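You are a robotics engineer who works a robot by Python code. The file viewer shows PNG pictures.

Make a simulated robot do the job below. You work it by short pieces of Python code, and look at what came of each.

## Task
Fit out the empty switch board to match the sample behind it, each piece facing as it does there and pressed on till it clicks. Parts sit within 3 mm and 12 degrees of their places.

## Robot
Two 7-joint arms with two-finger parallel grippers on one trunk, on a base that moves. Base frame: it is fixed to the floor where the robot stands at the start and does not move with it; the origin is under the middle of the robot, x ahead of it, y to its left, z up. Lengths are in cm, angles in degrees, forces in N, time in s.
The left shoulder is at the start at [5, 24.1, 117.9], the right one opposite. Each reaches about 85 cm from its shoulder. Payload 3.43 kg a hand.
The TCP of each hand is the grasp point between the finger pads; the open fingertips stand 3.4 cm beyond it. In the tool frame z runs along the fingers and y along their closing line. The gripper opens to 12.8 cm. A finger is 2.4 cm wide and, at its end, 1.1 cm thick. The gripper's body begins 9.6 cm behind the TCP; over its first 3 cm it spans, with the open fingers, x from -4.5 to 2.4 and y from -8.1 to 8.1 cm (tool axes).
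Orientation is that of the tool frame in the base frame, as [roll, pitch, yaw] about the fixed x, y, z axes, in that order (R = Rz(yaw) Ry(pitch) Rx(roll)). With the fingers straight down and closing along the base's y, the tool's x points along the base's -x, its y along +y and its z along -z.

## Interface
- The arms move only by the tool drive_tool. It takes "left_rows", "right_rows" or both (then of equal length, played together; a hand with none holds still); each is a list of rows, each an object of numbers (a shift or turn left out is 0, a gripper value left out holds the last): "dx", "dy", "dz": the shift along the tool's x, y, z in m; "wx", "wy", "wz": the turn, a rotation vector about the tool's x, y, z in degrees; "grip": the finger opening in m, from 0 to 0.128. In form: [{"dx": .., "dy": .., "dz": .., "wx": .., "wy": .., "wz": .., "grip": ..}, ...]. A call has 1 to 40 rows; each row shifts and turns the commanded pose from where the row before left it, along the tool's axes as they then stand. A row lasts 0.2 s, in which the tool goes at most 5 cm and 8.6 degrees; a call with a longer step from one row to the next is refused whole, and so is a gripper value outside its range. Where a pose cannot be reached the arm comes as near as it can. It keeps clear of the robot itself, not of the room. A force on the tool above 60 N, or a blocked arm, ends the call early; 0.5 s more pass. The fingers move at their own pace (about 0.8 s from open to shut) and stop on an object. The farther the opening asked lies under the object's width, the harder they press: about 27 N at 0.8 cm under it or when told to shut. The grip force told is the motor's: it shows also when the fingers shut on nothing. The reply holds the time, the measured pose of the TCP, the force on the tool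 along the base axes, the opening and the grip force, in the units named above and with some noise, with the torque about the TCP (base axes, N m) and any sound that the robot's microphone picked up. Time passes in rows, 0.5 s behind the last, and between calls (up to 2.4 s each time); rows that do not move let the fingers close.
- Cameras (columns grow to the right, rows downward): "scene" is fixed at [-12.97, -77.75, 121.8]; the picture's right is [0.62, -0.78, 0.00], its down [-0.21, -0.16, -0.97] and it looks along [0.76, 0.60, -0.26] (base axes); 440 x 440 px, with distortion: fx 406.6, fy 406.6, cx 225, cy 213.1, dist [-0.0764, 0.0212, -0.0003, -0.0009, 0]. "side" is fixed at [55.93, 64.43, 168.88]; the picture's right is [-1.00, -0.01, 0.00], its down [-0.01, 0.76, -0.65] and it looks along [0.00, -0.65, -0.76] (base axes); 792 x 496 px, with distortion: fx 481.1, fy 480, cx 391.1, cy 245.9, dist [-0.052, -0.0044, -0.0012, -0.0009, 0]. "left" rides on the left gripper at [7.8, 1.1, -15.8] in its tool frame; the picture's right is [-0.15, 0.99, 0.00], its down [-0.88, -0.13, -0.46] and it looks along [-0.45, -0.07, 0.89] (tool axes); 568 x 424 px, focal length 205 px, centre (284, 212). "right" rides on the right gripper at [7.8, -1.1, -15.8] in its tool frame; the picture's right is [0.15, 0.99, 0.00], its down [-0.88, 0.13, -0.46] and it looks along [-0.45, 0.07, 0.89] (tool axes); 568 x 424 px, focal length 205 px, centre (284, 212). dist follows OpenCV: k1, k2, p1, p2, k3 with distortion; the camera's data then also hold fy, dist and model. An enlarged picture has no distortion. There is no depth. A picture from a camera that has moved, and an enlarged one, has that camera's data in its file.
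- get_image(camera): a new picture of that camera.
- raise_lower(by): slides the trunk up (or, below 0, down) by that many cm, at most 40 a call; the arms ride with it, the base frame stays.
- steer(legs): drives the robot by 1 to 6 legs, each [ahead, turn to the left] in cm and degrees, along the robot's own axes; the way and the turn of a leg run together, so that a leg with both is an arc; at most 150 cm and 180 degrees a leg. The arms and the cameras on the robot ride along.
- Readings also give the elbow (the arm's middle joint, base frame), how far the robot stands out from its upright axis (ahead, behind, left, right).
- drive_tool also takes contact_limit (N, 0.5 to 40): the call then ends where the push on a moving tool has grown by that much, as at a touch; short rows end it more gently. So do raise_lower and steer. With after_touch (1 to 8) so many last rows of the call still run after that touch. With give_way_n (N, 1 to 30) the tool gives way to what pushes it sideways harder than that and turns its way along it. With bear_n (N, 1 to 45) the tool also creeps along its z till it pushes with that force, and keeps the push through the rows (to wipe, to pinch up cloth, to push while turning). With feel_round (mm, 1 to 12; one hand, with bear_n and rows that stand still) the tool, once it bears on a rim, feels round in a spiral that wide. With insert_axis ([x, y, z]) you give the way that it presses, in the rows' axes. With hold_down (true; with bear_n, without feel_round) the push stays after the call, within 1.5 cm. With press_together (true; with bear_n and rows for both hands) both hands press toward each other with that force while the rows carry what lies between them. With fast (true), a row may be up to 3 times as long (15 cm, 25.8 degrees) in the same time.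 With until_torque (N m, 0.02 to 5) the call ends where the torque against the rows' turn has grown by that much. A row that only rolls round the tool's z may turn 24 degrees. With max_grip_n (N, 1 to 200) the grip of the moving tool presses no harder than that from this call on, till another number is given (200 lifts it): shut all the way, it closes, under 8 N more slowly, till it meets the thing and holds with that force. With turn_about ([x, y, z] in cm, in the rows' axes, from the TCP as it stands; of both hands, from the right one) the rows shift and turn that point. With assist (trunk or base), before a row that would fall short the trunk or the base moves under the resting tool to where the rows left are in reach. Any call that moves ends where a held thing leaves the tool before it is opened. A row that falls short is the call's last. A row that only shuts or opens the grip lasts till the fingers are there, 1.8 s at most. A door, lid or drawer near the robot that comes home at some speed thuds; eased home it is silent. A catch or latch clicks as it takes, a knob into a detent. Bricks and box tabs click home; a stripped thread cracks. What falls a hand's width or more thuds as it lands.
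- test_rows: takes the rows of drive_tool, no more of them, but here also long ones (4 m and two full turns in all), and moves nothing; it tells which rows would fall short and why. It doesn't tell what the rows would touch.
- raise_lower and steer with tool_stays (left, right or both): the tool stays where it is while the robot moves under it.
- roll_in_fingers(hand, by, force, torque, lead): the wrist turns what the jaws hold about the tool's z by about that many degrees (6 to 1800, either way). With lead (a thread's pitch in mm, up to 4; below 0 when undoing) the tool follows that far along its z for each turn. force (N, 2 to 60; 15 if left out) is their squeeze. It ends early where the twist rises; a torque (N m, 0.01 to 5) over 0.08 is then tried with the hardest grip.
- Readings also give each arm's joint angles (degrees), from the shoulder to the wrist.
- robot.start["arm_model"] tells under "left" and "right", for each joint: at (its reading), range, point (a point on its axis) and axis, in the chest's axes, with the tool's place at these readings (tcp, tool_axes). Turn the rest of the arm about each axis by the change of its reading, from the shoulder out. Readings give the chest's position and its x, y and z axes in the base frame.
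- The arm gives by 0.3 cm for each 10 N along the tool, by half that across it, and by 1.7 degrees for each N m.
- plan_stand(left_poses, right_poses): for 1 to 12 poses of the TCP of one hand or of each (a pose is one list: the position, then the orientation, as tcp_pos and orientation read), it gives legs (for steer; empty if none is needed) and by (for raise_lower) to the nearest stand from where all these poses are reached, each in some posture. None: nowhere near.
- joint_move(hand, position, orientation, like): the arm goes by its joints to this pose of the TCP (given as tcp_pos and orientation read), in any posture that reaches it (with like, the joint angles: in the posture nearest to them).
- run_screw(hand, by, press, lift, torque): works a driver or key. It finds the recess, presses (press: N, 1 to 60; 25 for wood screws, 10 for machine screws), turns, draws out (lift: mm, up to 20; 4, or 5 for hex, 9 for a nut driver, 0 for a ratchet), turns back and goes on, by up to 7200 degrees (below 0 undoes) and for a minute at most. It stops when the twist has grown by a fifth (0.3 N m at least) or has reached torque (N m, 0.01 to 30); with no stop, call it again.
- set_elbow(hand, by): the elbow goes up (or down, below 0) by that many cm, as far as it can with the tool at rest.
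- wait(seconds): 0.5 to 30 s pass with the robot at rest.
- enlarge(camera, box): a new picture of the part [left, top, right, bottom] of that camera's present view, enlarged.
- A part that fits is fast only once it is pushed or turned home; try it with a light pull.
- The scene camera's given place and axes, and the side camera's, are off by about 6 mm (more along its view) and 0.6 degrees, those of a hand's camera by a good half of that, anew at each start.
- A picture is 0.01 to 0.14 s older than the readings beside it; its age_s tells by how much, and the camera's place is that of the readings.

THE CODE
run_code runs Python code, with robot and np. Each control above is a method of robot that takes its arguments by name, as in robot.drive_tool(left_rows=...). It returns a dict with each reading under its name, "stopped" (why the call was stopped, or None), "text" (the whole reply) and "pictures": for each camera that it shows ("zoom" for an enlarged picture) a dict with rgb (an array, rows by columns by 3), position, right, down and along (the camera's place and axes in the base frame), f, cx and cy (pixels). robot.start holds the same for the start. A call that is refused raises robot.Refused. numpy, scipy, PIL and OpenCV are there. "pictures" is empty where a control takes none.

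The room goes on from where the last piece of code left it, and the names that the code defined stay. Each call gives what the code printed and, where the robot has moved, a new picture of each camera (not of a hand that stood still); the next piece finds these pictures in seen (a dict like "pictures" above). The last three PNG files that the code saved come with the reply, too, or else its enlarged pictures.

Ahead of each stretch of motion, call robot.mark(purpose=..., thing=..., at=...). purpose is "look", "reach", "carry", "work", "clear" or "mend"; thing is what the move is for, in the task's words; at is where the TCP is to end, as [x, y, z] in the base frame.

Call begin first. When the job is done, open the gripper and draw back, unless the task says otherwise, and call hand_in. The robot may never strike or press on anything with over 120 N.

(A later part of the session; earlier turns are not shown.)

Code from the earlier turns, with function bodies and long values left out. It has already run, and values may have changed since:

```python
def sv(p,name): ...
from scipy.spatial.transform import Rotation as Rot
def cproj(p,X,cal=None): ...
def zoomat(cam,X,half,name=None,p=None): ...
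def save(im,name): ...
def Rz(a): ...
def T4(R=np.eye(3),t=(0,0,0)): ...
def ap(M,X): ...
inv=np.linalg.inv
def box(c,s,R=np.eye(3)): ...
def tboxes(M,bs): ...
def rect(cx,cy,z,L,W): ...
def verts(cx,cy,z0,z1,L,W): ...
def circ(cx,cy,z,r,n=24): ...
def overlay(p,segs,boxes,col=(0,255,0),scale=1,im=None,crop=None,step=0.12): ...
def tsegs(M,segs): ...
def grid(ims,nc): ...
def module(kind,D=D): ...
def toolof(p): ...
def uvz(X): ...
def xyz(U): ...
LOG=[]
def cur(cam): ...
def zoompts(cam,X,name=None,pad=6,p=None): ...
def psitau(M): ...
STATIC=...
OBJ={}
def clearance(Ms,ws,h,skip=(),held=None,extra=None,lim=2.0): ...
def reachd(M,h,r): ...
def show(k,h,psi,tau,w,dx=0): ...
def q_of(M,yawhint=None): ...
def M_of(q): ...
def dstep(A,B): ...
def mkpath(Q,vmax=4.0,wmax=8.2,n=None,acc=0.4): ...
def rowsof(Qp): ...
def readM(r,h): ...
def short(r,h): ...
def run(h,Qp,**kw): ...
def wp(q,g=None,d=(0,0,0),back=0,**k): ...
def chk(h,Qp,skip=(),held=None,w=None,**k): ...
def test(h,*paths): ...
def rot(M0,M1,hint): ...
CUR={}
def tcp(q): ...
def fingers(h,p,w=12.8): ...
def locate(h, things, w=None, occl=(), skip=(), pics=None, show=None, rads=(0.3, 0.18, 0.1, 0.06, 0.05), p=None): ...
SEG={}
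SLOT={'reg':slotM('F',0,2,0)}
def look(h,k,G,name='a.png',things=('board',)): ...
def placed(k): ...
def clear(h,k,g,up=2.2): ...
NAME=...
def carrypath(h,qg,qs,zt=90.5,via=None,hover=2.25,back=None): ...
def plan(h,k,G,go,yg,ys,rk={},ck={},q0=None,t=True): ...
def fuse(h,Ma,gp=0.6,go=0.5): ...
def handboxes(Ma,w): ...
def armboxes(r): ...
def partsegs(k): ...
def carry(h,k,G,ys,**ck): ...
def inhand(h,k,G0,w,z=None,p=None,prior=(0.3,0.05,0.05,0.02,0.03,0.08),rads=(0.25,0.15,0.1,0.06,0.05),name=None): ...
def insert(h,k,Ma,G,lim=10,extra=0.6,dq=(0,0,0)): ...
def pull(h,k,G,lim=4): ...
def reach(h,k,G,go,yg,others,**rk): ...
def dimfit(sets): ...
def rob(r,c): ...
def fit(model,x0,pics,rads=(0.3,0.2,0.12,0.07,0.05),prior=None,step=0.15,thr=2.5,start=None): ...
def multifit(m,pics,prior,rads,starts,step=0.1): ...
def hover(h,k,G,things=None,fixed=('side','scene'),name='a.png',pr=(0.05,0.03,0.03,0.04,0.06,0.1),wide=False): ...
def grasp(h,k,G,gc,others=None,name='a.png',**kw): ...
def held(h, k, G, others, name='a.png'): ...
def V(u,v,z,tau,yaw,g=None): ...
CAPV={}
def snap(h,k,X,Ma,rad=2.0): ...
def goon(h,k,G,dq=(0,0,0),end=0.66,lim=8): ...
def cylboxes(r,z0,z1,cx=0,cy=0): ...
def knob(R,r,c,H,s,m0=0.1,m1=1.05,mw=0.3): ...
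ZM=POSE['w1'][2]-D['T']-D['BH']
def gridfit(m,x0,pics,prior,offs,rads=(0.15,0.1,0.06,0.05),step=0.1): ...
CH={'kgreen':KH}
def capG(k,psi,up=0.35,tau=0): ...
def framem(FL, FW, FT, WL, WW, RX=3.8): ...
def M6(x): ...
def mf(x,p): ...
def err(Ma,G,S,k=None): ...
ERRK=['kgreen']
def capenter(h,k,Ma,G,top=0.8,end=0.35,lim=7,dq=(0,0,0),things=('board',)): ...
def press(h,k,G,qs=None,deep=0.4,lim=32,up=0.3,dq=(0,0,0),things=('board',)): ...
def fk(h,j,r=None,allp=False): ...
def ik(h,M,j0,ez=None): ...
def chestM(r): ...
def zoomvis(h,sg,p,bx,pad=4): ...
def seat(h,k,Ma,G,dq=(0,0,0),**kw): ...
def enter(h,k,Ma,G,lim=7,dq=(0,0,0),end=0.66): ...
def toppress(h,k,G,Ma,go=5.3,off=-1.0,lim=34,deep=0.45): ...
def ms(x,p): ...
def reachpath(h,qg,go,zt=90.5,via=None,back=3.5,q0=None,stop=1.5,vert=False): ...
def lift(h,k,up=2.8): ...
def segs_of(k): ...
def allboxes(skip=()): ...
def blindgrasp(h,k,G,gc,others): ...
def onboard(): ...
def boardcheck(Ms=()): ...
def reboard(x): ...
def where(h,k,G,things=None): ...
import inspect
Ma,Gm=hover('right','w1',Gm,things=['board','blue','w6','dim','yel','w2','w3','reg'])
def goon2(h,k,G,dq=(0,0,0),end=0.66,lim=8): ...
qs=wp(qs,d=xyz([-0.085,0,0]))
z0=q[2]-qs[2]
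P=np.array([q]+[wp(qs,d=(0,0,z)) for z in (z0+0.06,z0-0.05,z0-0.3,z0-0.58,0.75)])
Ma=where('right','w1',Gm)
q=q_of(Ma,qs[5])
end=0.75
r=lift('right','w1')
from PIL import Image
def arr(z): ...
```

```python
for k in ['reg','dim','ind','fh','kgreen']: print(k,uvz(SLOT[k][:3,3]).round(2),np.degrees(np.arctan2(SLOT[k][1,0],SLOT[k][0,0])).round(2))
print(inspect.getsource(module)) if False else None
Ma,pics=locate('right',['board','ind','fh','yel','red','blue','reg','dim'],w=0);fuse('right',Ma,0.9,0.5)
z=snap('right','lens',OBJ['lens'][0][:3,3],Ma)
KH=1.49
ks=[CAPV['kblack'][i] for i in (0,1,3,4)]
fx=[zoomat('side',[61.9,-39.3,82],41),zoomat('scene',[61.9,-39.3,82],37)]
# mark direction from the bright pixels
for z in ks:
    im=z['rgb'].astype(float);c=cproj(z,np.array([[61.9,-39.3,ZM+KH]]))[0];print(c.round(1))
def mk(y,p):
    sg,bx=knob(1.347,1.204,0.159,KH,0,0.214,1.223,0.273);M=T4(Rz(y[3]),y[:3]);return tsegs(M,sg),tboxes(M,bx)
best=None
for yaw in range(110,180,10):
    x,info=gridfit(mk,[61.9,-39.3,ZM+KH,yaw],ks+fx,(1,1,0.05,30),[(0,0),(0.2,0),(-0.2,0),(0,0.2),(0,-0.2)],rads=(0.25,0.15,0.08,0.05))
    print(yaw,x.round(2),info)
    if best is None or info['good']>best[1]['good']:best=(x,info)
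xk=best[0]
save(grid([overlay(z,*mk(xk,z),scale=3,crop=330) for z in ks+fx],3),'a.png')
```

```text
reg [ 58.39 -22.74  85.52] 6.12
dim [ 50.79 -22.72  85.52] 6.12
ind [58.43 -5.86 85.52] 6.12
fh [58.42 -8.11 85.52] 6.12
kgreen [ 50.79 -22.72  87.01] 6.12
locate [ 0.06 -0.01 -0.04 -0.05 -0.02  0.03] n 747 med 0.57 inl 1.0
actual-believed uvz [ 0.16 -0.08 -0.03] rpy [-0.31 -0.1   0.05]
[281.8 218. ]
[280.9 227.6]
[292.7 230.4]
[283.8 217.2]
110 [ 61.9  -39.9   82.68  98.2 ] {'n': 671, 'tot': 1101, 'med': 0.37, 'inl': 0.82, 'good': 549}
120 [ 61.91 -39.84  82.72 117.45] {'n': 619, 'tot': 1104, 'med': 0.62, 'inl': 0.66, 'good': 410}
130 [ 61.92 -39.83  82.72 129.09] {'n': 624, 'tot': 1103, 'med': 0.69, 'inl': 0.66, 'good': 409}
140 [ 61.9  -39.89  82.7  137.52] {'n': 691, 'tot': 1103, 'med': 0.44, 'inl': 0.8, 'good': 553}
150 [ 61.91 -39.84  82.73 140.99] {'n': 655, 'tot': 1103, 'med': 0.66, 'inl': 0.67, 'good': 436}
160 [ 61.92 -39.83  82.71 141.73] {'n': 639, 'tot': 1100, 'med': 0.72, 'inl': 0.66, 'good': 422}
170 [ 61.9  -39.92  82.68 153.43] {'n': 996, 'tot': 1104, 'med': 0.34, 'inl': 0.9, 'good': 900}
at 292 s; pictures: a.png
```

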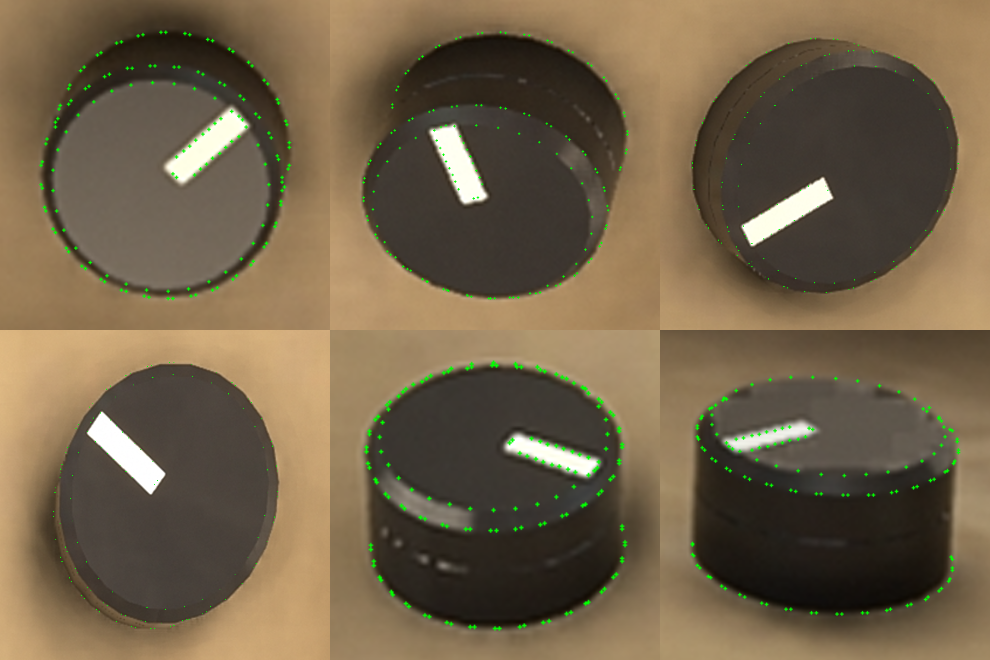

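```python
sg,bx=knob(1.347,1.204,0.159,KH,0,0.214,1.223,0.273)
SEG['kblack']=sg;OBJ['kblack']=(T4(Rz(xk[3]),[xk[0],xk[1],ZM+KH]),bx);SLOT['kblack']=SLOT['reg']@T4(np.eye(3),(0,0,KH));CH['kblack']=KH
ls=[CAPV['lens'][i] for i in (0,1,3,4)]
fxl=[zoomat('side',[69.9,-10.3,82],41)]
def ml(y,p):
    sg,bx=knob(y[3],y[4],y[5],y[6],0,0,0);M=T4(np.eye(3),[y[0],y[1],y[2]+y[6]]);return tsegs(M,sg),tboxes(M,bx)
xl,info=gridfit(ml,[69.9,-10.3,ZM,0.78,0.5,0.3,1.25],ls+fxl,(1,1,0.02,0.3,0.3,0.3,0.3),[(a,b) for a in(-.3,0,.3) for b in (-.3,0,.3)],rads=(0.25,0.15,0.08,0.05));print(xl.round(3),info)
save(grid([overlay(z,*ml(xl,z),scale=3,crop=330) for z in ls+fxl],3),'a.png')
fs=CAPV['fuse'];fxf=[zoomat('side',[63.7,-28.6,82],41),zoomat('scene',[63.7,-28.6,82],37)]
def mf(y,p):
    L,W,H=y[4:7];sg=rect(0,0,0,L,W)+rect(0,0,-H,L,W)+verts(0,0,0,-H,L,W);bx=[box((0,0,-H/2),(L,W,H))]
    M=T4(Rz(y[3]),[y[0],y[1],y[2]+H]);return tsegs(M,sg),tboxes(M,bx)
xf,info=gridfit(mf,[63.7,-28.6,ZM,-19,3.4,1.8,1.9],fs+fxf,(1,1,0.02,20,0.5,0.5,0.5),[(a,b) for a in(-.3,0,.3) for b in (-.6,-.3,0,.3)],rads=(0.3,0.18,0.1,0.06));print(xf.round(3),info)
save(grid([overlay(z,*mf(xf,z),scale=3,crop=330) for z in fs+fxf],3),'b.png')
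```

```text
[ 69.954 -10.725  81.196   0.851   0.552   0.307   1.249] {'n': 392, 'tot': 410, 'med': 0.37, 'inl': 0.94, 'good': 369}
[ 63.7   -29.178  81.173 -20.056   3.353   1.739   1.637] {'n': 1159, 'tot': 1190, 'med': 0.47, 'inl': 0.84, 'good': 977}
at 292 s; pictures: a.png, b.png
```

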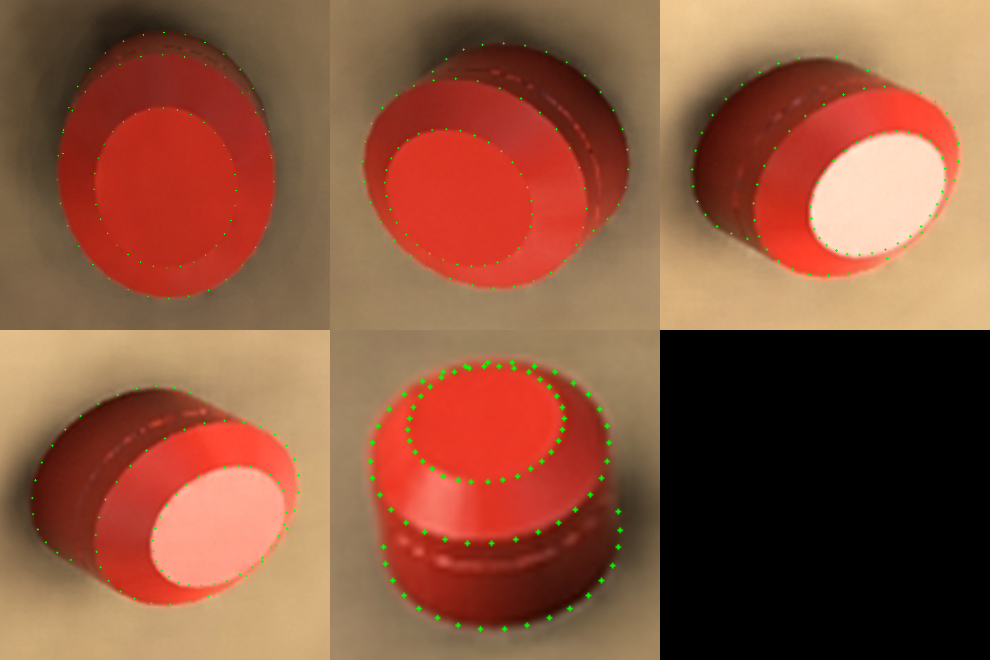

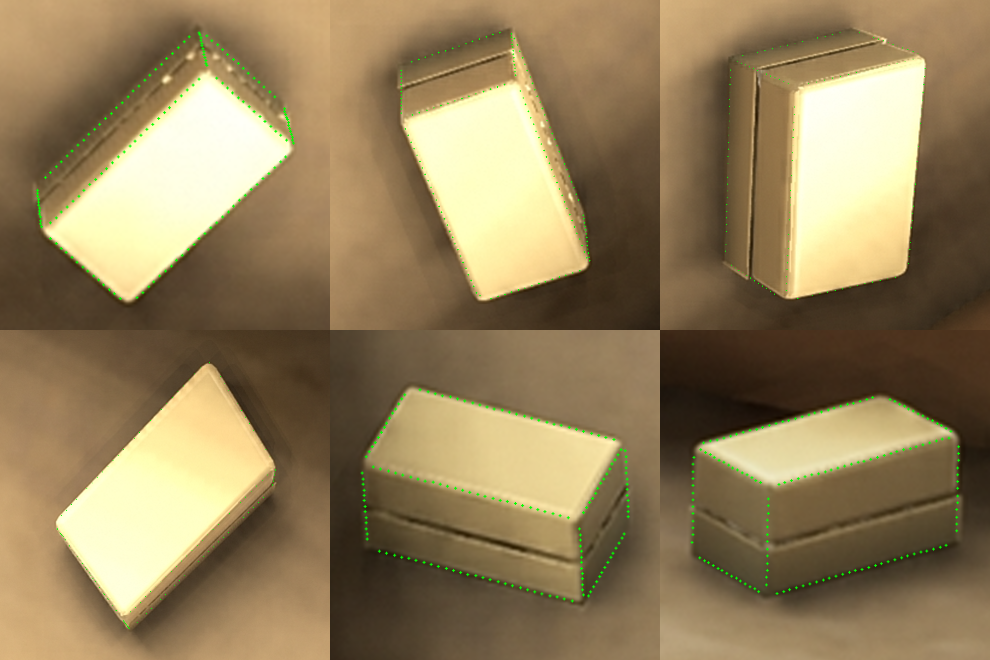

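```python
LH=1.25;sg,bx=knob(0.85,0.55,0.3,LH,0,0,0);SEG['lens']=sg;OBJ['lens']=(T4(np.eye(3),[xl[0],xl[1],ZM+LH]),bx);SLOT['lens']=SLOT['ind']@T4(np.eye(3),(0,0,LH));CH['lens']=LH
def fusem(L,W,H,h,e):
    sg=rect(0,0,0,L-2*e,W-2*e)+rect(0,0,-H,L,W)+verts(0,0,-H+h,-H,L,W)+rect(0,0,-H+h,L,W)+verts(0,0,-0.15,-H+h+0.15,L-e,W-e)
    return sg,[box((0,0,-H+h/2),(L,W,h)),box((0,0,-(H-h)/2),(L-2*e,W-2*e,H-h))]
def mf(y,p):
    sg,bx=fusem(*y[4:9]);M=T4(Rz(y[3]),[y[0],y[1],y[2]+y[6]]);return tsegs(M,sg),tboxes(M,bx)
xf2,info=fit(mf,[*xf[:4],3.4,1.8,1.65,0.75,0.04],fs+fxf,rads=(0.1,0.07,0.05),prior=(1,1,0.02,20,0.1,0.1,0.1,0.1,0.03),step=0.1);print(xf2.round(3),info)
save(grid([overlay(z,*mf(xf2,z),scale=3,crop=330) for z in fs+fxf],3),'b.png')
zz={}
for k in['reg','fh','ind']:
    p=cur('right');C=Ma@inv(toolof(p));z=zoompts('right',ap(inv(C),SLOT[k][:3,3]+2*np.array([[1,1,0],[-1,-1,0],[1,-1,0],[-1,1,0]])),p=p,pad=2)
    z['dn']=np.r_[ap(C,z['position'])-z['position'],Rot.from_matrix(C[:3,:3]).as_rotvec(degrees=True)]
    zz[k]=[z,zoomat('scene',SLOT[k][:3,3],37),zoomat('side',SLOT[k][:3,3],41)]
def pinm(k):
    def m(y,p):
        M=SLOT[k]
        if k=='fh':
            sg=[];bx=[]
            for s in(1,-1):
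                sg+=rect(y[0]+s*y[4],y[1],y[3],y[5],y[2])+rect(y[0]+s*y[4],y[1],0,y[5],y[2])+verts(y[0]+s*y[4],y[1],0,y[3],y[5],y[2]);bx+=[box((y[0]+s*y[4],y[1],y[3]/2),(y[5],y[2],y[3]))]
        else: sg=circ(y[0],y[1],y[3],y[2],24)+circ(y[0],y[1],0,y[2],24);bx=cylboxes(y[2],0,y[3],y[0],y[1])
        return tsegs(M,sg),tboxes(M,bx)+handboxes(Ma,0)[:5]+(armboxes(LOG[-1]) if p['cam']!='right' else [])
    return m
ims=[]
for k,x0 in(('reg',[0,0,0.3,0.8]),('ind',[0,0,0.3,0.6]),('fh',[0,0,0.6,0.7,1.0,0.3])):
    m=pinm(k);x,info=fit(m,x0,zz[k],rads=(0.15,0.1,0.06,0.05),prior=[0.3]*len(x0),step=0.05);print(k,x.round(3),info)
    for z in zz[k]:
        try: ims.append(overlay(z,*m(x,z),scale=3,crop=300,step=0.06))
        except ValueError: pass
save(grid(ims,3),'a.png')
```

```text
[ 6.3707e+01 -2.9184e+01  8.1221e+01 -2.0114e+01  3.4040e+00  1.7930e+00
  1.5900e+00  6.8000e-01  3.0000e-02] {'n': 1395, 'tot': 1431, 'med': 0.41, 'inl': 0.86, 'good': 1202}
reg [-0.009 -0.013  0.291  0.734] {'n': 115, 'tot': 120, 'med': 0.39, 'inl': 0.91, 'good': 105}
ind [0.03  0.022 0.319 0.596] {'n': 66, 'tot': 78, 'med': 0.13, 'inl': 0.79, 'good': 52}
fh [-0.005  0.     0.583  0.72   0.998  0.27 ] {'n': 351, 'tot': 367, 'med': 0.16, 'inl': 0.97, 'good': 339}
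at 292 s; pictures: b.png, a.png
```

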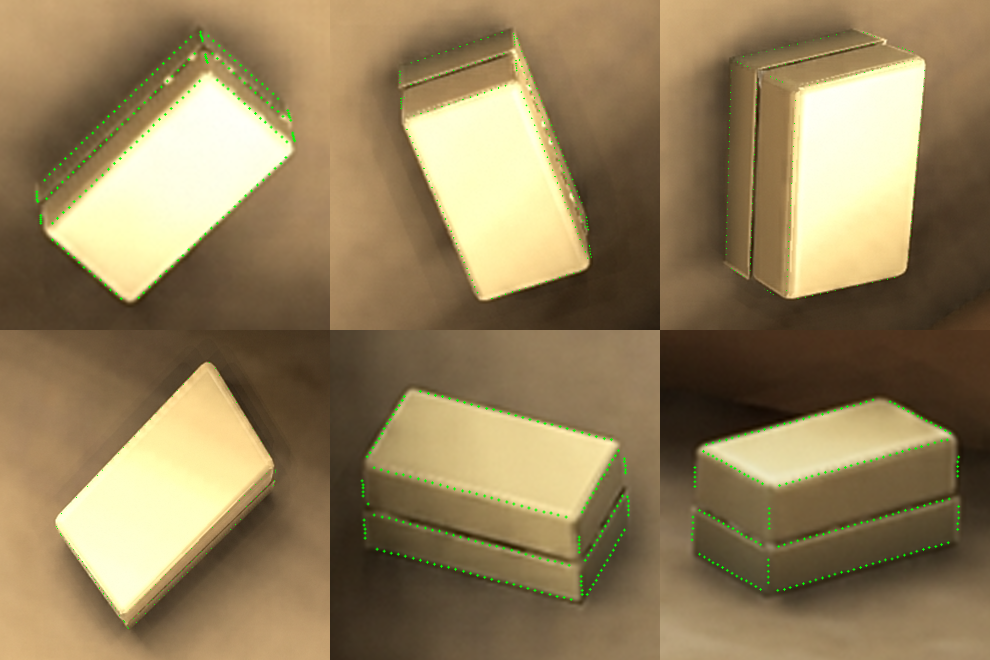

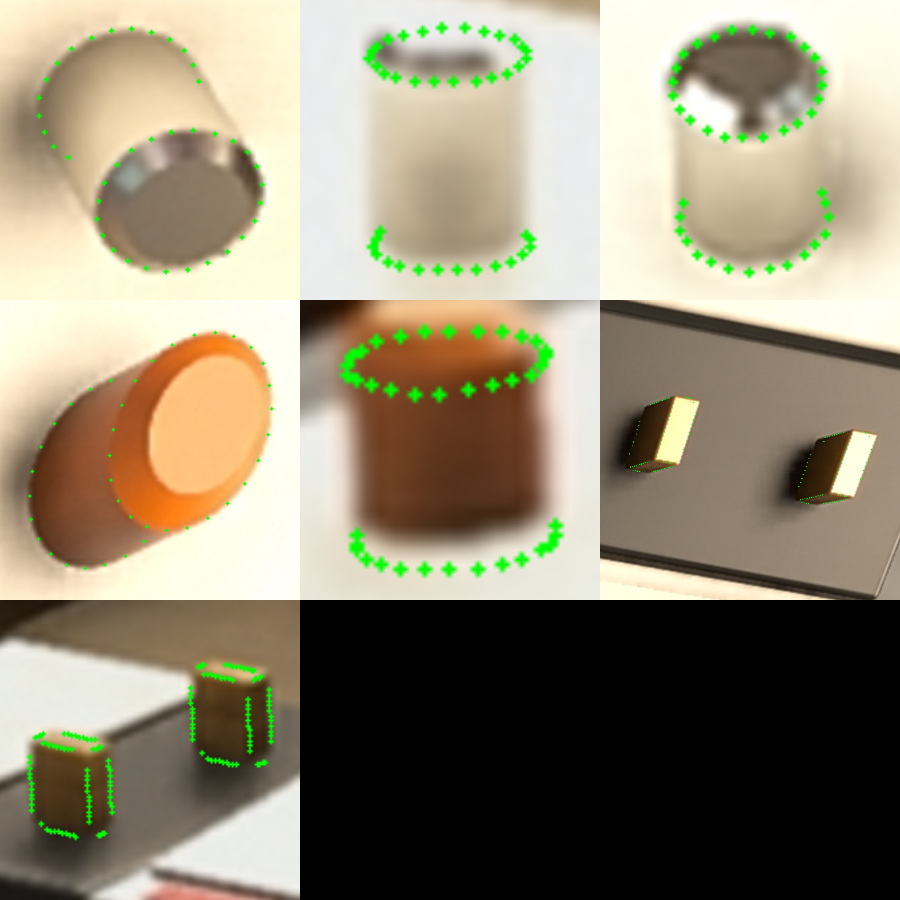

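```python
FH=1.63;sg,bx=fusem(3.4,1.8,FH,0.7,0.03);SEG['fuse']=sg;OBJ['fuse']=(T4(Rz(xf2[3]),[xf2[0],xf2[1],ZM+FH]),bx);SLOT['fuse']=SLOT['fh']@T4(np.eye(3),(0,0,FH));CH['fuse']=FH
print(STATIC.keys())
def bdesc(b):
    return b
print(STATIC['sample'][0])
print(handboxes(np.eye(4),4.0))
print(OBJ['ind'][1]);print(OBJ['fh'][1]);print(OBJ['w5'][1])
for psi,go in((90,4.7),(270,4.7),(0,3.1),(180,3.1)):
    for tau in(0,8,-8,14,-14):
        G=capG('fuse',psi,up=0.6,tau=tau);M=OBJ['fuse'][0]@G;q=q_of(M,90)
        print(psi,tau,q.round(1),clearance([M],go,'right',skip=('fuse','mat')),'|',clearance([SLOT['fuse']@G],go-0.7,'right',skip=('fuse',)))
```

```text
dict_keys(['sill', 'window', 'mat', 'sample', 'board'])
(array([[ 8.56046306e-01, -1.52796818e-01,  4.93799407e-01,
         7.63172320e+01],
       [ 1.33296689e-01,  9.88255870e-01,  7.47149839e-02,
        -2.72917506e+01],
       [-4.99416374e-01,  1.86233978e-03,  8.66360097e-01,
         8.97841082e+01],
       [ 0.00000000e+00,  0.00000000e+00,  0.00000000e+00,
         1.00000000e+00]]), array([ 8.15, 12.6 ,  1.9 ]))
[(array([[ 1.  ,  0.  ,  0.  ,  0.  ],
       [ 0.  ,  1.  ,  0.  ,  2.58],
       [ 0.  ,  0.  ,  1.  , -3.5 ],
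       [ 0.  ,  0.  ,  0.  ,  1.  ]]), array([1.275, 0.65 , 6.95 ])), (array([[ 1.  ,  0.  ,  0.  ,  0.  ],
       [ 0.  ,  1.  ,  0.  , -2.58],
       [ 0.  ,  0.  ,  1.  , -3.5 ],
       [ 0.  ,  0.  ,  0.  ,  1.  ]]), array([1.275, 0.65 , 6.95 ])), (array([[ 1. ,  0. ,  0. ,  0. ],
       [ 0. ,  1. ,  0. ,  2.9],
       [ 0. ,  0. ,  1. , -5. ],
       [ 0. ,  0. ,  0. ,  1. ]]), array([1.35, 1.  , 4.8 ])), (array([[ 1. ,  0. ,  0. ,  0. ],
       [ 0. ,  1. ,  0. , -2.9],
       [ 0. ,  0. ,  1. , -5. ],
       [ 0. ,  0. ,  0. ,  1. ]]), array([1.35, 1.  , 4.8 ])), (array([[  1.,   0.,   0.,  -1.],
       [  0.,   1.,   0.,   0.],
       [  0.,   0.,   1., -12.],
       [  0.,   0.,   0.,   1.]]), array([3.45, 6.6 , 2.5 ])), (array([[  1.,   0.,   0.,   0.],
       [  0.,   1.,   0.,   0.],
       [  0.,   0.,   1., -21.],
       [  0.,   0.,   0.,   1.]]), array([4., 4., 7.])), (array([[  1.,   0.,   0.,   8.],
       [  0.,   1.,   0.,   0.],
       [  0.,   0.,   1., -17.],
       [  0.,   0.,   0.,   1.]]), array([2.5, 2.5, 2.5]))]
[(array([[ 1.        ,  0.        ,  0.        ,  0.        ],
       [ 0.        ,  1.        ,  0.        ,  0.        ],
       [ 0.        ,  0.        ,  1.        , -0.37153033],
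       [ 0.        ,  0.        ,  0.        ,  1.        ]]), array([2.24058203, 1.08194549, 0.37153033])), (array([[ 1.        ,  0.        ,  0.        ,  0.        ],
       [ 0.        ,  1.        ,  0.        ,  0.        ],
       [ 0.        ,  0.        ,  1.        , -1.64683831],
       [ 0.        ,  0.        ,  0.        ,  1.        ]]), array([1.88341594, 0.85559936, 0.90377764])), (array([[1.  , 0.  , 0.  , 0.  ],
       [0.  , 1.  , 0.  , 0.  ],
       [0.  , 0.  , 1.  , 0.35],
       [0.  , 0.  , 0.  , 1.  ]]), array([0.3 , 0.3 , 0.35]))]
[(array([[ 1.        ,  0.        ,  0.        ,  0.        ],
       [ 0.        ,  1.        ,  0.        ,  0.        ],
       [ 0.        ,  0.        ,  1.        , -0.37153033],
       [ 0.        ,  0.        ,  0.        ,  1.        ]]), array([2.24058203, 1.08194549, 0.37153033])), (array([[ 1.        ,  0.        ,  0.        ,  0.        ],
       [ 0.        ,  1.        ,  0.        ,  0.        ],
       [ 0.        ,  0.        ,  1.        , -1.64683831],
       [ 0.        ,  0.        ,  0.        ,  1.        ]]), array([1.88341594, 0.85559936, 0.90377764])), (array([[1.  , 0.  , 0.  , 1.  ],
       [0.  , 1.  , 0.  , 0.  ],
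       [0.  , 0.  , 1.  , 0.35],
       [0.  , 0.  , 0.  , 1.  ]]), array([0.3 , 0.25, 0.35])), (array([[ 1.  ,  0.  ,  0.  , -1.  ],
       [ 0.  ,  1.  ,  0.  ,  0.  ],
       [ 0.  ,  0.  ,  1.  ,  0.35],
       [ 0.  ,  0.  ,  0.  ,  1.  ]]), array([0.3 , 0.25, 0.35]))]
[(array([[ 1.        ,  0.        ,  0.        ,  0.        ],
       [ 0.        ,  1.        ,  0.        ,  0.        ],
       [ 0.        ,  0.        ,  1.        , -0.37153033],
       [ 0.        ,  0.        ,  0.        ,  1.        ]]), array([2.24058203, 1.08194549, 0.37153033])), (array([[ 1.        ,  0.        ,  0.        ,  0.        ],
       [ 0.        ,  1.        ,  0.        ,  0.        ],
       [ 0.        ,  0.        ,  1.        , -1.64683831],
       [ 0.        ,  0.        ,  0.        ,  1.        ]]), array([1.88341594, 0.85559936, 0.90377764])), (array([[ 0.9945219 ,  0.        ,  0.10452846, -0.1       ],
       [ 0.        ,  1.        ,  0.        ,  0.        ],
       [-0.10452846,  0.        ,  0.9945219 ,  0.05      ],
       [ 0.        ,  0.        ,  0.        ,  1.        ]]), array([1.75, 0.9 , 0.25]))]
90 0 [ 63.7 -29.2  81.8 180.    0.   69.9] {'sample': (-0.47, 0)} | {'board': (1.38, 0), 'ind': (0.6, 0), 'w4': (0.27, 0), 'fh': (0.6, 0)}
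90 8 [ 63.7 -29.2  81.9 180.    8.   69.9] {'sample': (-0.62, 0)} | {'board': (1.38, 0), 'ind': (0.6, 0), 'w4': (0.52, 0), 'fh': (0.61, 0)}
90 -8 [ 63.7 -29.2  81.9 180.   -8.   69.9] {'sample': (0.49, 0)} | {'board': (1.38, 0), 'ind': (0.93, 0), 'w4': (0.27, 0), 'fh': (0.61, 0)}
90 14 [ 63.7 -29.2  82.1 180.   14.   69.9] {'sample': (-0.84, 0)} | {'board': (1.38, 0), 'ind': (0.6, 0), 'w4': (0.75, 0), 'fh': (0.61, 0)}
90 -14 [ 63.7 -29.2  82.1 180.  -14.   69.9] {'sample': (0.78, 0)} | {'board': (1.38, 0), 'ind': (1.15, 0), 'w4': (0.29, 0), 'fh': (0.61, 0)}
270 0 [ 63.7 -29.2  81.8 180.    0.  249.9] {'sample': (-0.47, 0)} | {'board': (1.38, 0), 'ind': (0.6, 0), 'w4': (0.27, 0), 'fh': (0.6, 0)}
270 8 [ 63.7 -29.2  81.9 180.    8.  249.9] {'sample': (0.49, 0)} | {'board': (1.38, 0), 'ind': (0.93, 0), 'w4': (0.27, 0), 'fh': (0.61, 0)}
270 -8 [ 63.7 -29.2  81.9 180.   -8.  249.9] {'sample': (-0.62, 0)} | {'board': (1.38, 0), 'ind': (0.6, 0), 'w4': (0.52, 0), 'fh': (0.61, 0)}
270 14 [ 63.7 -29.2  82.1 180.   14.  249.9] {'sample': (0.78, 0)} | {'board': (1.38, 0), 'ind': (1.15, 0), 'w4': (0.29, 0), 'fh': (0.61, 0)}
270 -14 [ 63.7 -29.2  82.1 180.  -14.  249.9] {'sample': (-0.84, 0)} | {'board': (1.38, 0), 'ind': (0.6, 0), 'w4': (0.75, 0), 'fh': (0.61, 0)}
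0 0 [ 63.7 -29.2  81.8 180.    0.  -20.1] {'sample': (0.89, 0)} | {'board': (1.38, 0), 'ind': (-0.1, 0), 'w4': (0.18, 0), 'w5': (1.22, 0), 'fh': (0.61, 0)}
0 8 [ 63.7 -29.2  81.9 180.    8.  -20.1] {'sample': (-0.61, 0)} | {'board': (1.38, 0), 'ind': (0.07, 0), 'w4': (0.18, 0), 'w5': (1.22, 0), 'fh': (0.61, 0)}
0 -8 [ 63.7 -29.2  81.9 180.   -8.  -20.1] {} | {'board': (1.38, 0), 'ind': (0.07, 0), 'w4': (0.43, 0), 'w5': (1.22, 0), 'fh': (0.61, 0)}
0 14 [ 63.7 -29.2  82.1 180.   14.  -20.1] {'sample': (-0.95, 0)} | {'board': (1.38, 0), 'ind': (0.13, 0), 'w4': (0.19, 0), 'w5': (1.22, 0), 'fh': (0.61, 0)}
0 -14 [ 63.7 -29.2  82.1 180.  -14.  -20.1] {} | {'board': (1.38, 0), 'ind': (0.13, 0), 'w4': (0.43, 0), 'w5': (1.22, 0), 'fh': (0.61, 0)}
180 0 [ 63.7 -29.2  81.8 180.    0.  159.9] {'sample': (0.89, 0)} | {'board': (1.38, 0), 'ind': (-0.1, 0), 'w4': (0.18, 0), 'w5': (1.22, 0), 'fh': (0.61, 0)}
180 8 [ 63.7 -29.2  81.9 180.    8.  159.9] {} | {'board': (1.38, 0), 'ind': (0.07, 0), 'w4': (0.43, 0), 'w5': (1.22, 0), 'fh': (0.61, 0)}
180 -8 [ 63.7 -29.2  81.9 180.   -8.  159.9] {'sample': (-0.61, 0)} | {'board': (1.38, 0), 'ind': (0.07, 0), 'w4': (0.18, 0), 'w5': (1.22, 0), 'fh': (0.61, 0)}
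180 14 [ 63.7 -29.2  82.1 180.   14.  159.9] {} | {'board': (1.38, 0), 'ind': (0.13, 0), 'w4': (0.43, 0), 'w5': (1.22, 0), 'fh': (0.61, 0)}
180 -14 [ 63.7 -29.2  82.1 180.  -14.  159.9] {'sample': (-0.95, 0)} | {'board': (1.38, 0), 'ind': (0.13, 0), 'w4': (0.19, 0), 'w5': (1.22, 0), 'fh': (0.61, 0)}
at 292 s; pictures: none, as the robot has not moved
```

```python
placed('w1')
Gk=capG('kblack',0,up=0.35)
for psi in (0,10,20):
    Gk=capG('kblack',psi,up=0.35);print('knob',psi);plan('right','kblack',Gk,3.9,160,10,rk=dict(zt=90.0,stop=1.8),ck=dict(zt=90.5,hover=1.3))
for psi,tau,yg,ys in((0,-10,-20,6),(180,10,160,186)):
    Gf=capG('fuse',psi,up=0.7,tau=tau);print('fuse',psi,tau)
    q0=wp(q_of(SLOT['kblack']@capG('kblack',10),10),d=(0,0,2.2))[:6] if psi==0 else None
    if psi==0:
        qg=q_of(OBJ['fuse'][0]@Gf,yg);P1=reachpath('right',qg,3.1,q0=q0,stop=1.8);P2=carrypath('right',qg,q_of(SLOT['fuse']@Gf,ys),hover=1.3)
        chk('right',P1,skip=('mat',));chk('right',P2,skip=('fuse','mat'),held=tboxes(inv(Gf),OBJ['fuse'][1]),w=1.8)
        test('right',CUR['right'][None],wp(q0,d=(0,0,3))[None,:6],P1,P2)
    else: plan('right','fuse',Gf,3.1,yg,ys,rk=dict(stop=1.8),ck=dict(hover=1.3))
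for yaw in(60,96,120):
  for tau in(0,8,14):
    Gl=capG('lens',90,up=0.3,tau=tau);M=T4(Rz(yaw-90),OBJ['lens'][0][:3,3])@Gl
    print('lens',q_of(M,90).round(1),clearance([M],3.0,'right',skip=('lens','mat'),lim=4))
```

```text
knob 0
yaws 96 153 6
12 rows; clearance {'kgreen': (1.44, 0.5), 'kblack': (1.01, 12.0)} reach 34.9
22 rows; clearance {'reg': (0.4, 22.0), 'w2': (1.23, 22.0)} reach 37.4
seated {'board': (1.13, 0), 'w2': (-0.07, 0), 'w3': (1.47, 0), 'reg': (0.35, 0)}
TEST: every row is in reach
knob 10
yaws 96 163 16
13 rows; clearance {'kgreen': (1.43, 0.5), 'kblack': (1.0, 13.0)} reach 34.9
22 rows; clearance {'reg': (0.4, 22.0), 'w2': (1.27, 22.0)} reach 37.4
seated {'board': (1.13, 0), 'w2': (-0.02, 0), 'w3': (1.32, 0), 'reg': (0.35, 0)}
TEST: every row is in reach
knob 20
yaws 96 173 26
14 rows; clearance {'kgreen': (1.43, 0.5), 'kblack': (1.01, 14.0)} reach 34.9
22 rows; clearance {'reg': (0.4, 22.0), 'w2': (1.31, 22.0)} reach 37.4
seated {'board': (1.13, 0), 'w2': (0.02, 0), 'w3': (1.26, 0), 'reg': (0.35, 0)}
TEST: every row is in reach
fuse 0 -10
9 rows; clearance {'reg': (1.65, 0.0), 'fuse': (1.08, 9.0)} reach 37.3
12 rows; clearance {'ind': (1.21, 12.0), 'w4': (0.94, 12.0), 'fh': (0.6, 12.0)} reach 41.9
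TEST: every row is in reach
fuse 180 10
yaws 96 160 186
12 rows; clearance {'kgreen': (1.47, 0.0), 'fuse': (1.08, 12.0)} reach 32.5
12 rows; clearance {'ind': (1.21, 12.0), 'w4': (0.94, 12.0), 'fh': (0.6, 12.0)} reach 41.9
seated {'board': (1.48, 0), 'ind': (0.17, 0), 'w4': (0.53, 0), 'w5': (1.0, 0), 'fh': (0.84, 0)}
TEST: every row is in reach
lens [ 70.  -10.7  81.5 180.    0.   60. ] {'sample': (0.95, 0), 'board': (2.64, 0)}
lens [ 70.  -10.7  81.6 180.    8.   60. ] {'sample': (2.46, 0), 'board': (2.99, 0)}
lens [ 70.  -10.7  81.8 180.   14.   60. ] {'sample': (2.7, 0), 'board': (3.13, 0)}
lens [ 70.  -10.7  81.5 180.    0.   96. ] {'sample': (0.8, 0), 'board': (2.79, 0)}
lens [ 70.  -10.7  81.6 180.    8.   96. ] {'sample': (2.78, 0), 'board': (2.79, 0)}
lens [ 70.  -10.7  81.8 180.   14.   96. ] {'sample': (3.96, 0), 'board': (2.78, 0)}
lens [ 70.  -10.7  81.5 180.    0.  120. ] {'sample': (0.95, 0), 'board': (2.54, 0)}
lens [ 70.  -10.7  81.6 180.    8.  120. ] {'sample': (2.16, 0), 'board': (2.34, 0)}
lens [ 70.  -10.7  81.8 180.   14.  120. ] {'sample': (3.26, 0), 'board': (2.19, 0), 'w2': (3.96, 0), 'w3': (3.87, 0)}
at 292 s; pictures: scene, side
```

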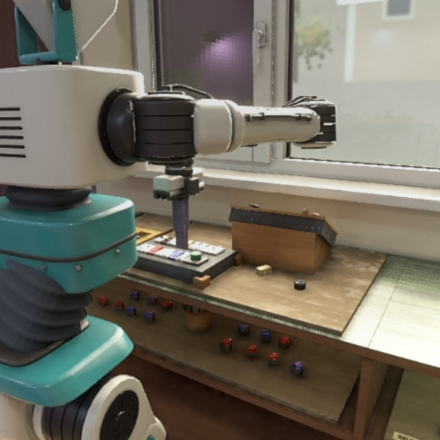

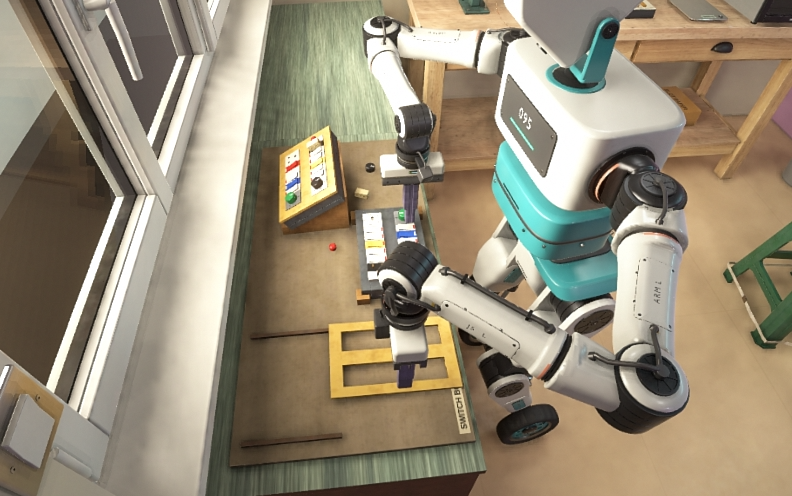

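```python
k='kblack';ERRK[0]=k
G=capG(k,10,up=0.58)
print(clearance([SLOT[k]@G],3.3,'right',skip=(k,)))
Ma,pics=reach('right',k,G,3.9,163,['fuse','sample'],zt=90.0,stop=1.8)
print('against the grasp pose',(q_of(Ma,163)-q_of(OBJ[k][0]@G,163)).round(2))
```

```text
{'board': (1.36, 0), 'w2': (0.21, 0), 'w3': (1.67, 0), 'reg': (0.58, 0)}
13 rows; clearance {'kgreen': (1.43, 0.5), 'kblack': (1.16, 13.0)} reach 34.8
t 294.9 right tip [ 57.26 -46.17  83.42] ori [180.0, 0.0, 163.4] F [0.5, -0.1, -0.4] T [0.0, -0.01, 0.03] w 3.92 gf 0.0 j [81.4, 79.7, -95.8, 118.1, -98.1, 78.1, -110.2] chest 118.16 | ["right joints allow a turn about the tool's z of: [280.0, -60.0]", 'stops so far: 3']
locate [ 0.04  0.05  0.02 -0.    0.   -0.  ] n 207 med 0.32 inl 1.0
actual-believed uvz [-0.01  0.11 -0.16] rpy [ 0.   -0.13  0.03]
against the grasp pose [-0.02  0.11  1.64  0.   -0.13  0.03]
at 295 s; pictures: scene, right, side, a.png
```

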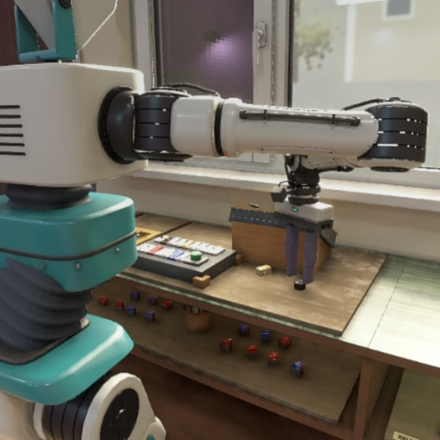

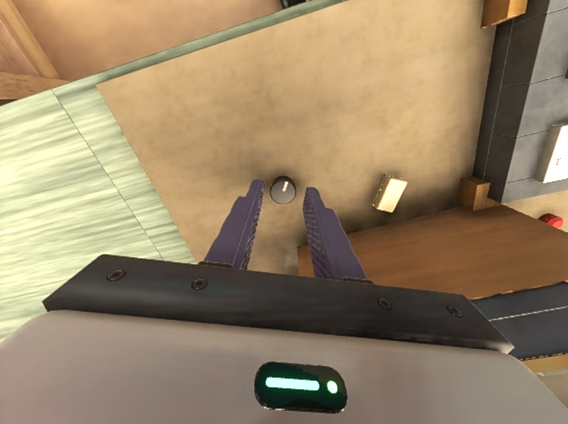

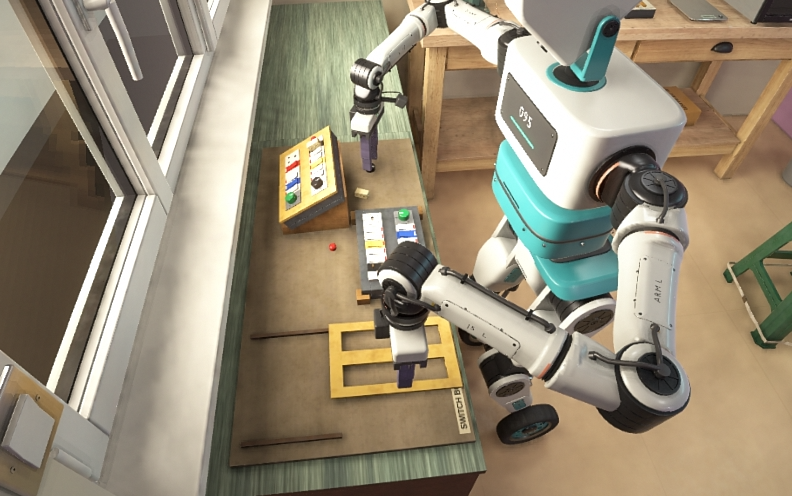

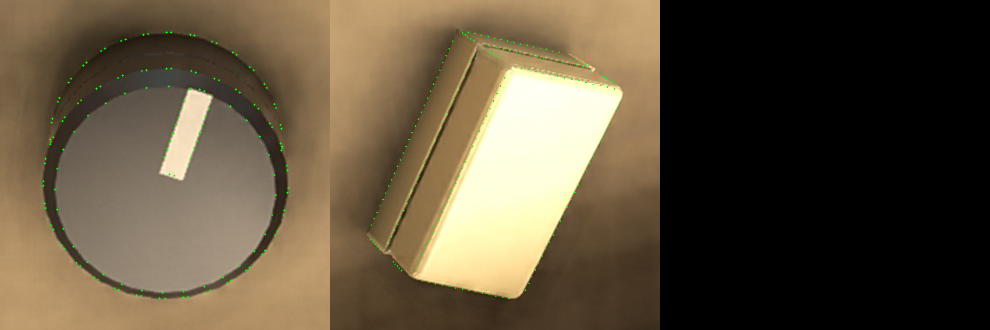

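```python
Gm=grasp('right',k,G,1.6,others=[k,'fuse'])
print(psitau(Gm))
```

```text
t 296.7 right tip [ 57.23 -46.46  81.73] ori [180.0, -0.1, 163.4] F [-0.5, -0.6, -0.9] T [0.0, 0.0, 0.03] w 2.57 gf 26.3 j [79.5, 79.1, -96.7, 117.1, -99.7, 75.8, -110.1] chest 118.16 | ["right joints allow a turn about the tool's z of: [280.0, -60.0]", 'stops so far: 3']
locate [-0.04  0.17  0.05  0.02  0.   -0.03] n 192 med 0.33 inl 1.0
actual-believed uvz [0.   0.02 0.06] rpy [-0.01 -0.   -0.01]
held [-0.   -0.02  0.   -0.   -0.    0.  ] {'n': 157, 'tot': 163, 'med': 0.17, 'inl': 0.97, 'good': 153} against plan [-0.01 -0.02  0.06] tau -0.0
(np.float64(10.003231481594963), np.float64(-0.0070057048646158075))
at 297 s; pictures: scene, right, side, a.png
```

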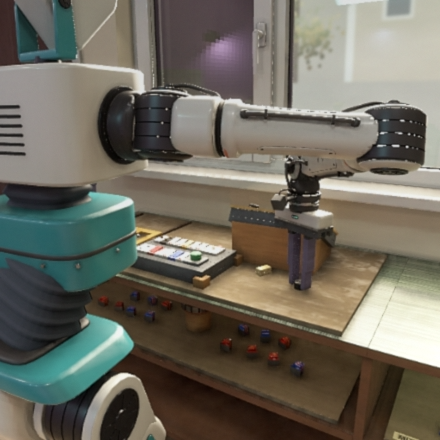

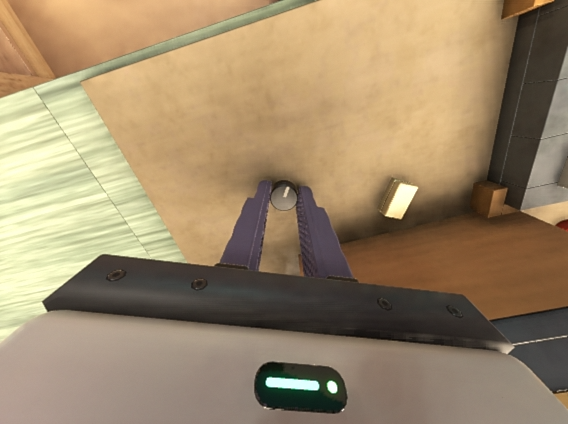

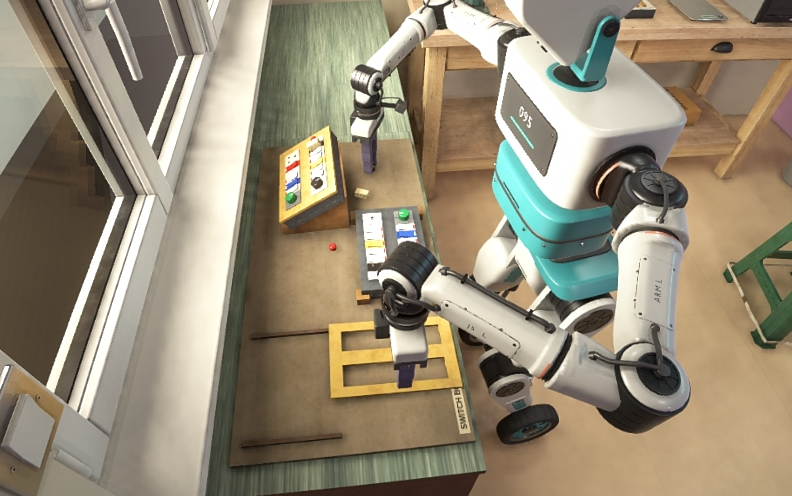

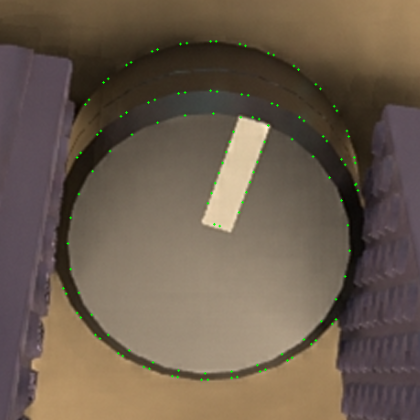

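```python
r=carry('right',k,Gm,16,zt=90.3,hover=1.35)
zs,m,x=boardcheck();reboard(x)
Ma,Gm=hover('right',k,Gm,things=['board','reg','yel','w2','w3','dim','blue','fh'],pr=(0.05,0.03,0.03,0.04,0.06,1.0))
```

```text
22 rows; clearance {'reg': (0.45, 22.0), 'w2': (1.54, 22.0)} reach 37.3
t 301.5 right tip [ 58.31 -22.87  87.55] ori [-179.8, -0.2, 15.9] F [0.7, -0.8, -0.5] T [0.03, 0.01, -0.01] w 2.57 gf 26.5 j [88.4, 39.6, -95.0, 112.9, -93.6, 84.8, 71.5] chest 118.22 | ["right joints allow a turn about the tool's z of: [100.0, -240.0]", 'stops so far: 3']
board moved by [0.001 0.002 0.013] 0.0 {'n': 1102, 'tot': 1189, 'med': 0.34, 'inl': 0.89, 'good': 979}
locate [ 0.17 -0.07  0.03  0.04 -0.02 -0.04] n 778 med 0.37 inl 1.0
all cams [ 0.   -0.   -0.   -0.    0.   -0.07] {'n': 311, 'tot': 330, 'med': 0.29, 'inl': 0.94, 'good': 292}
part against slot: bottom against seat [-0.07 -0.18  1.46] rpy [ 0.13 -0.12 -0.13]
at 302 s; pictures: scene, right, side, a.png
```

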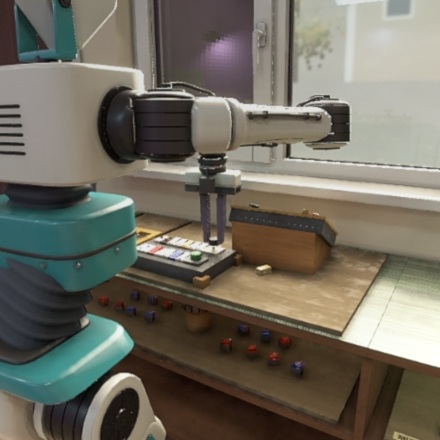

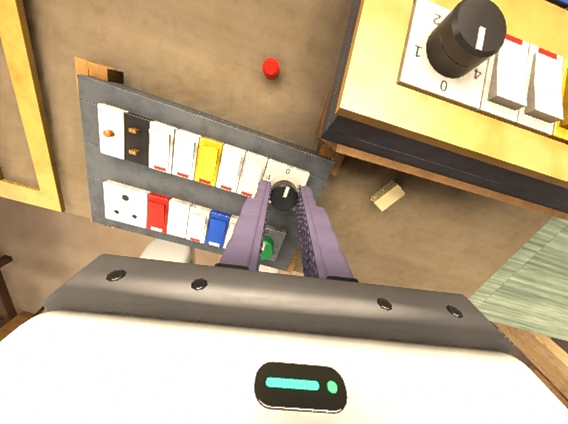

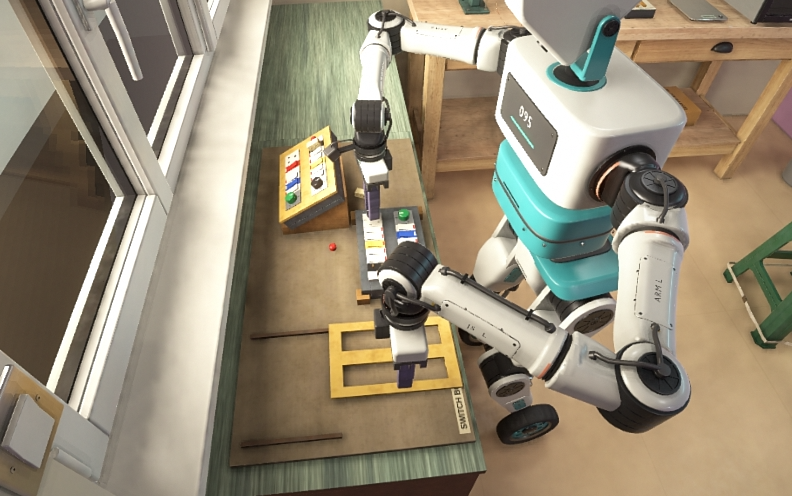

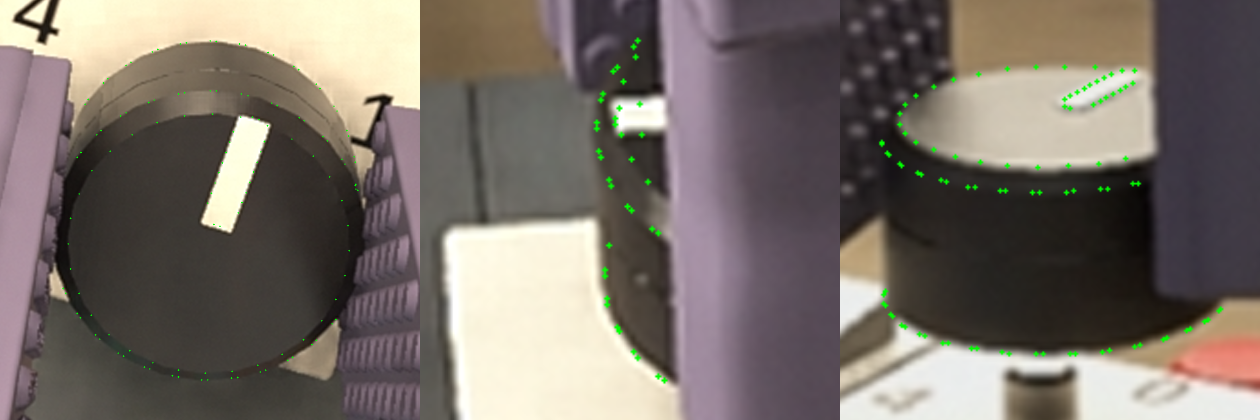

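```python
TH=['board','reg','yel','w2','w3','dim','blue','fh']
r,Ma,qs=capenter('right',k,Ma,Gm,things=TH)
sv(zoomat('scene',SLOT[k][:3,3],37),'c.png')
```

```text
t 303.3 right tip [ 58.46 -22.75  86.58] ori [-179.8, -0.1, 16.0] F [-0.5, -0.6, -0.4] T [-0.02, 0.0, -0.02] w 2.57 gf 26.3 j [87.3, 39.1, -95.6, 112.2, -94.8, 83.8, 71.4] chest 118.22 | ["right joints allow a turn about the tool's z of: [100.0, -240.0]", 'stops so far: 3']
locate [ 0.06 -0.02  0.02  0.04 -0.03 -0.03] n 753 med 0.37 inl 1.0
part against slot: bottom against seat [ 0.02 -0.01  0.37] rpy [ 0.15 -0.1  -0.1 ]
at 303 s; pictures: scene, right, side, c.png
```

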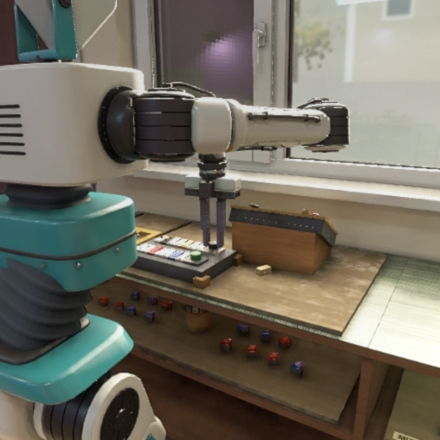

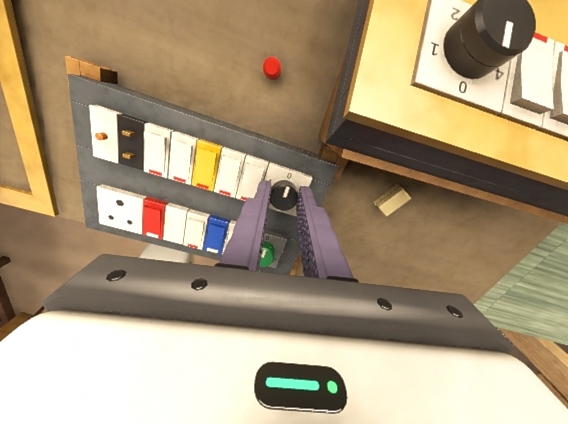

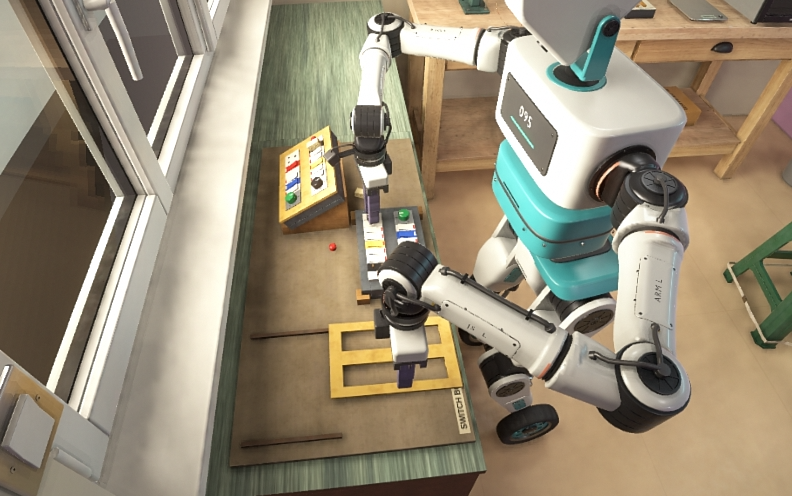

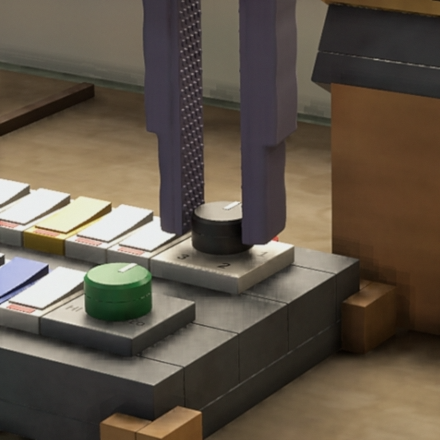

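```python
robot.mark(purpose='work',thing=NAME[k],at=tcp(qs))
r,Ma=press('right',k,Gm,qs,deep=0.55,up=0.22,things=TH)
sv(zoomat('scene',SLOT[k][:3,3],37),'c.png')
```

```text
t 305.7 right tip [ 58.52 -22.75  86.38] ori [180.0, 0.0, 15.9] F [-0.3, -1.0, -0.8] T [-0.05, 0.0, -0.01] w 2.57 gf 26.0 j [87.1, 38.8, -95.6, 111.7, -94.7, 84.0, 71.2] chest 118.23 | ["right joints allow a turn about the tool's z of: [100.0, -240.0]", 'stops so far: 3']
locate [ 0.01 -0.02 -0.06  0.02 -0.02 -0.02] n 752 med 0.36 inl 1.0
part against slot: bottom against seat [0.02 0.03 0.26] rpy [ 0.03  0.16 -0.1 ]
at 306 s; pictures: scene, side, c.png
```

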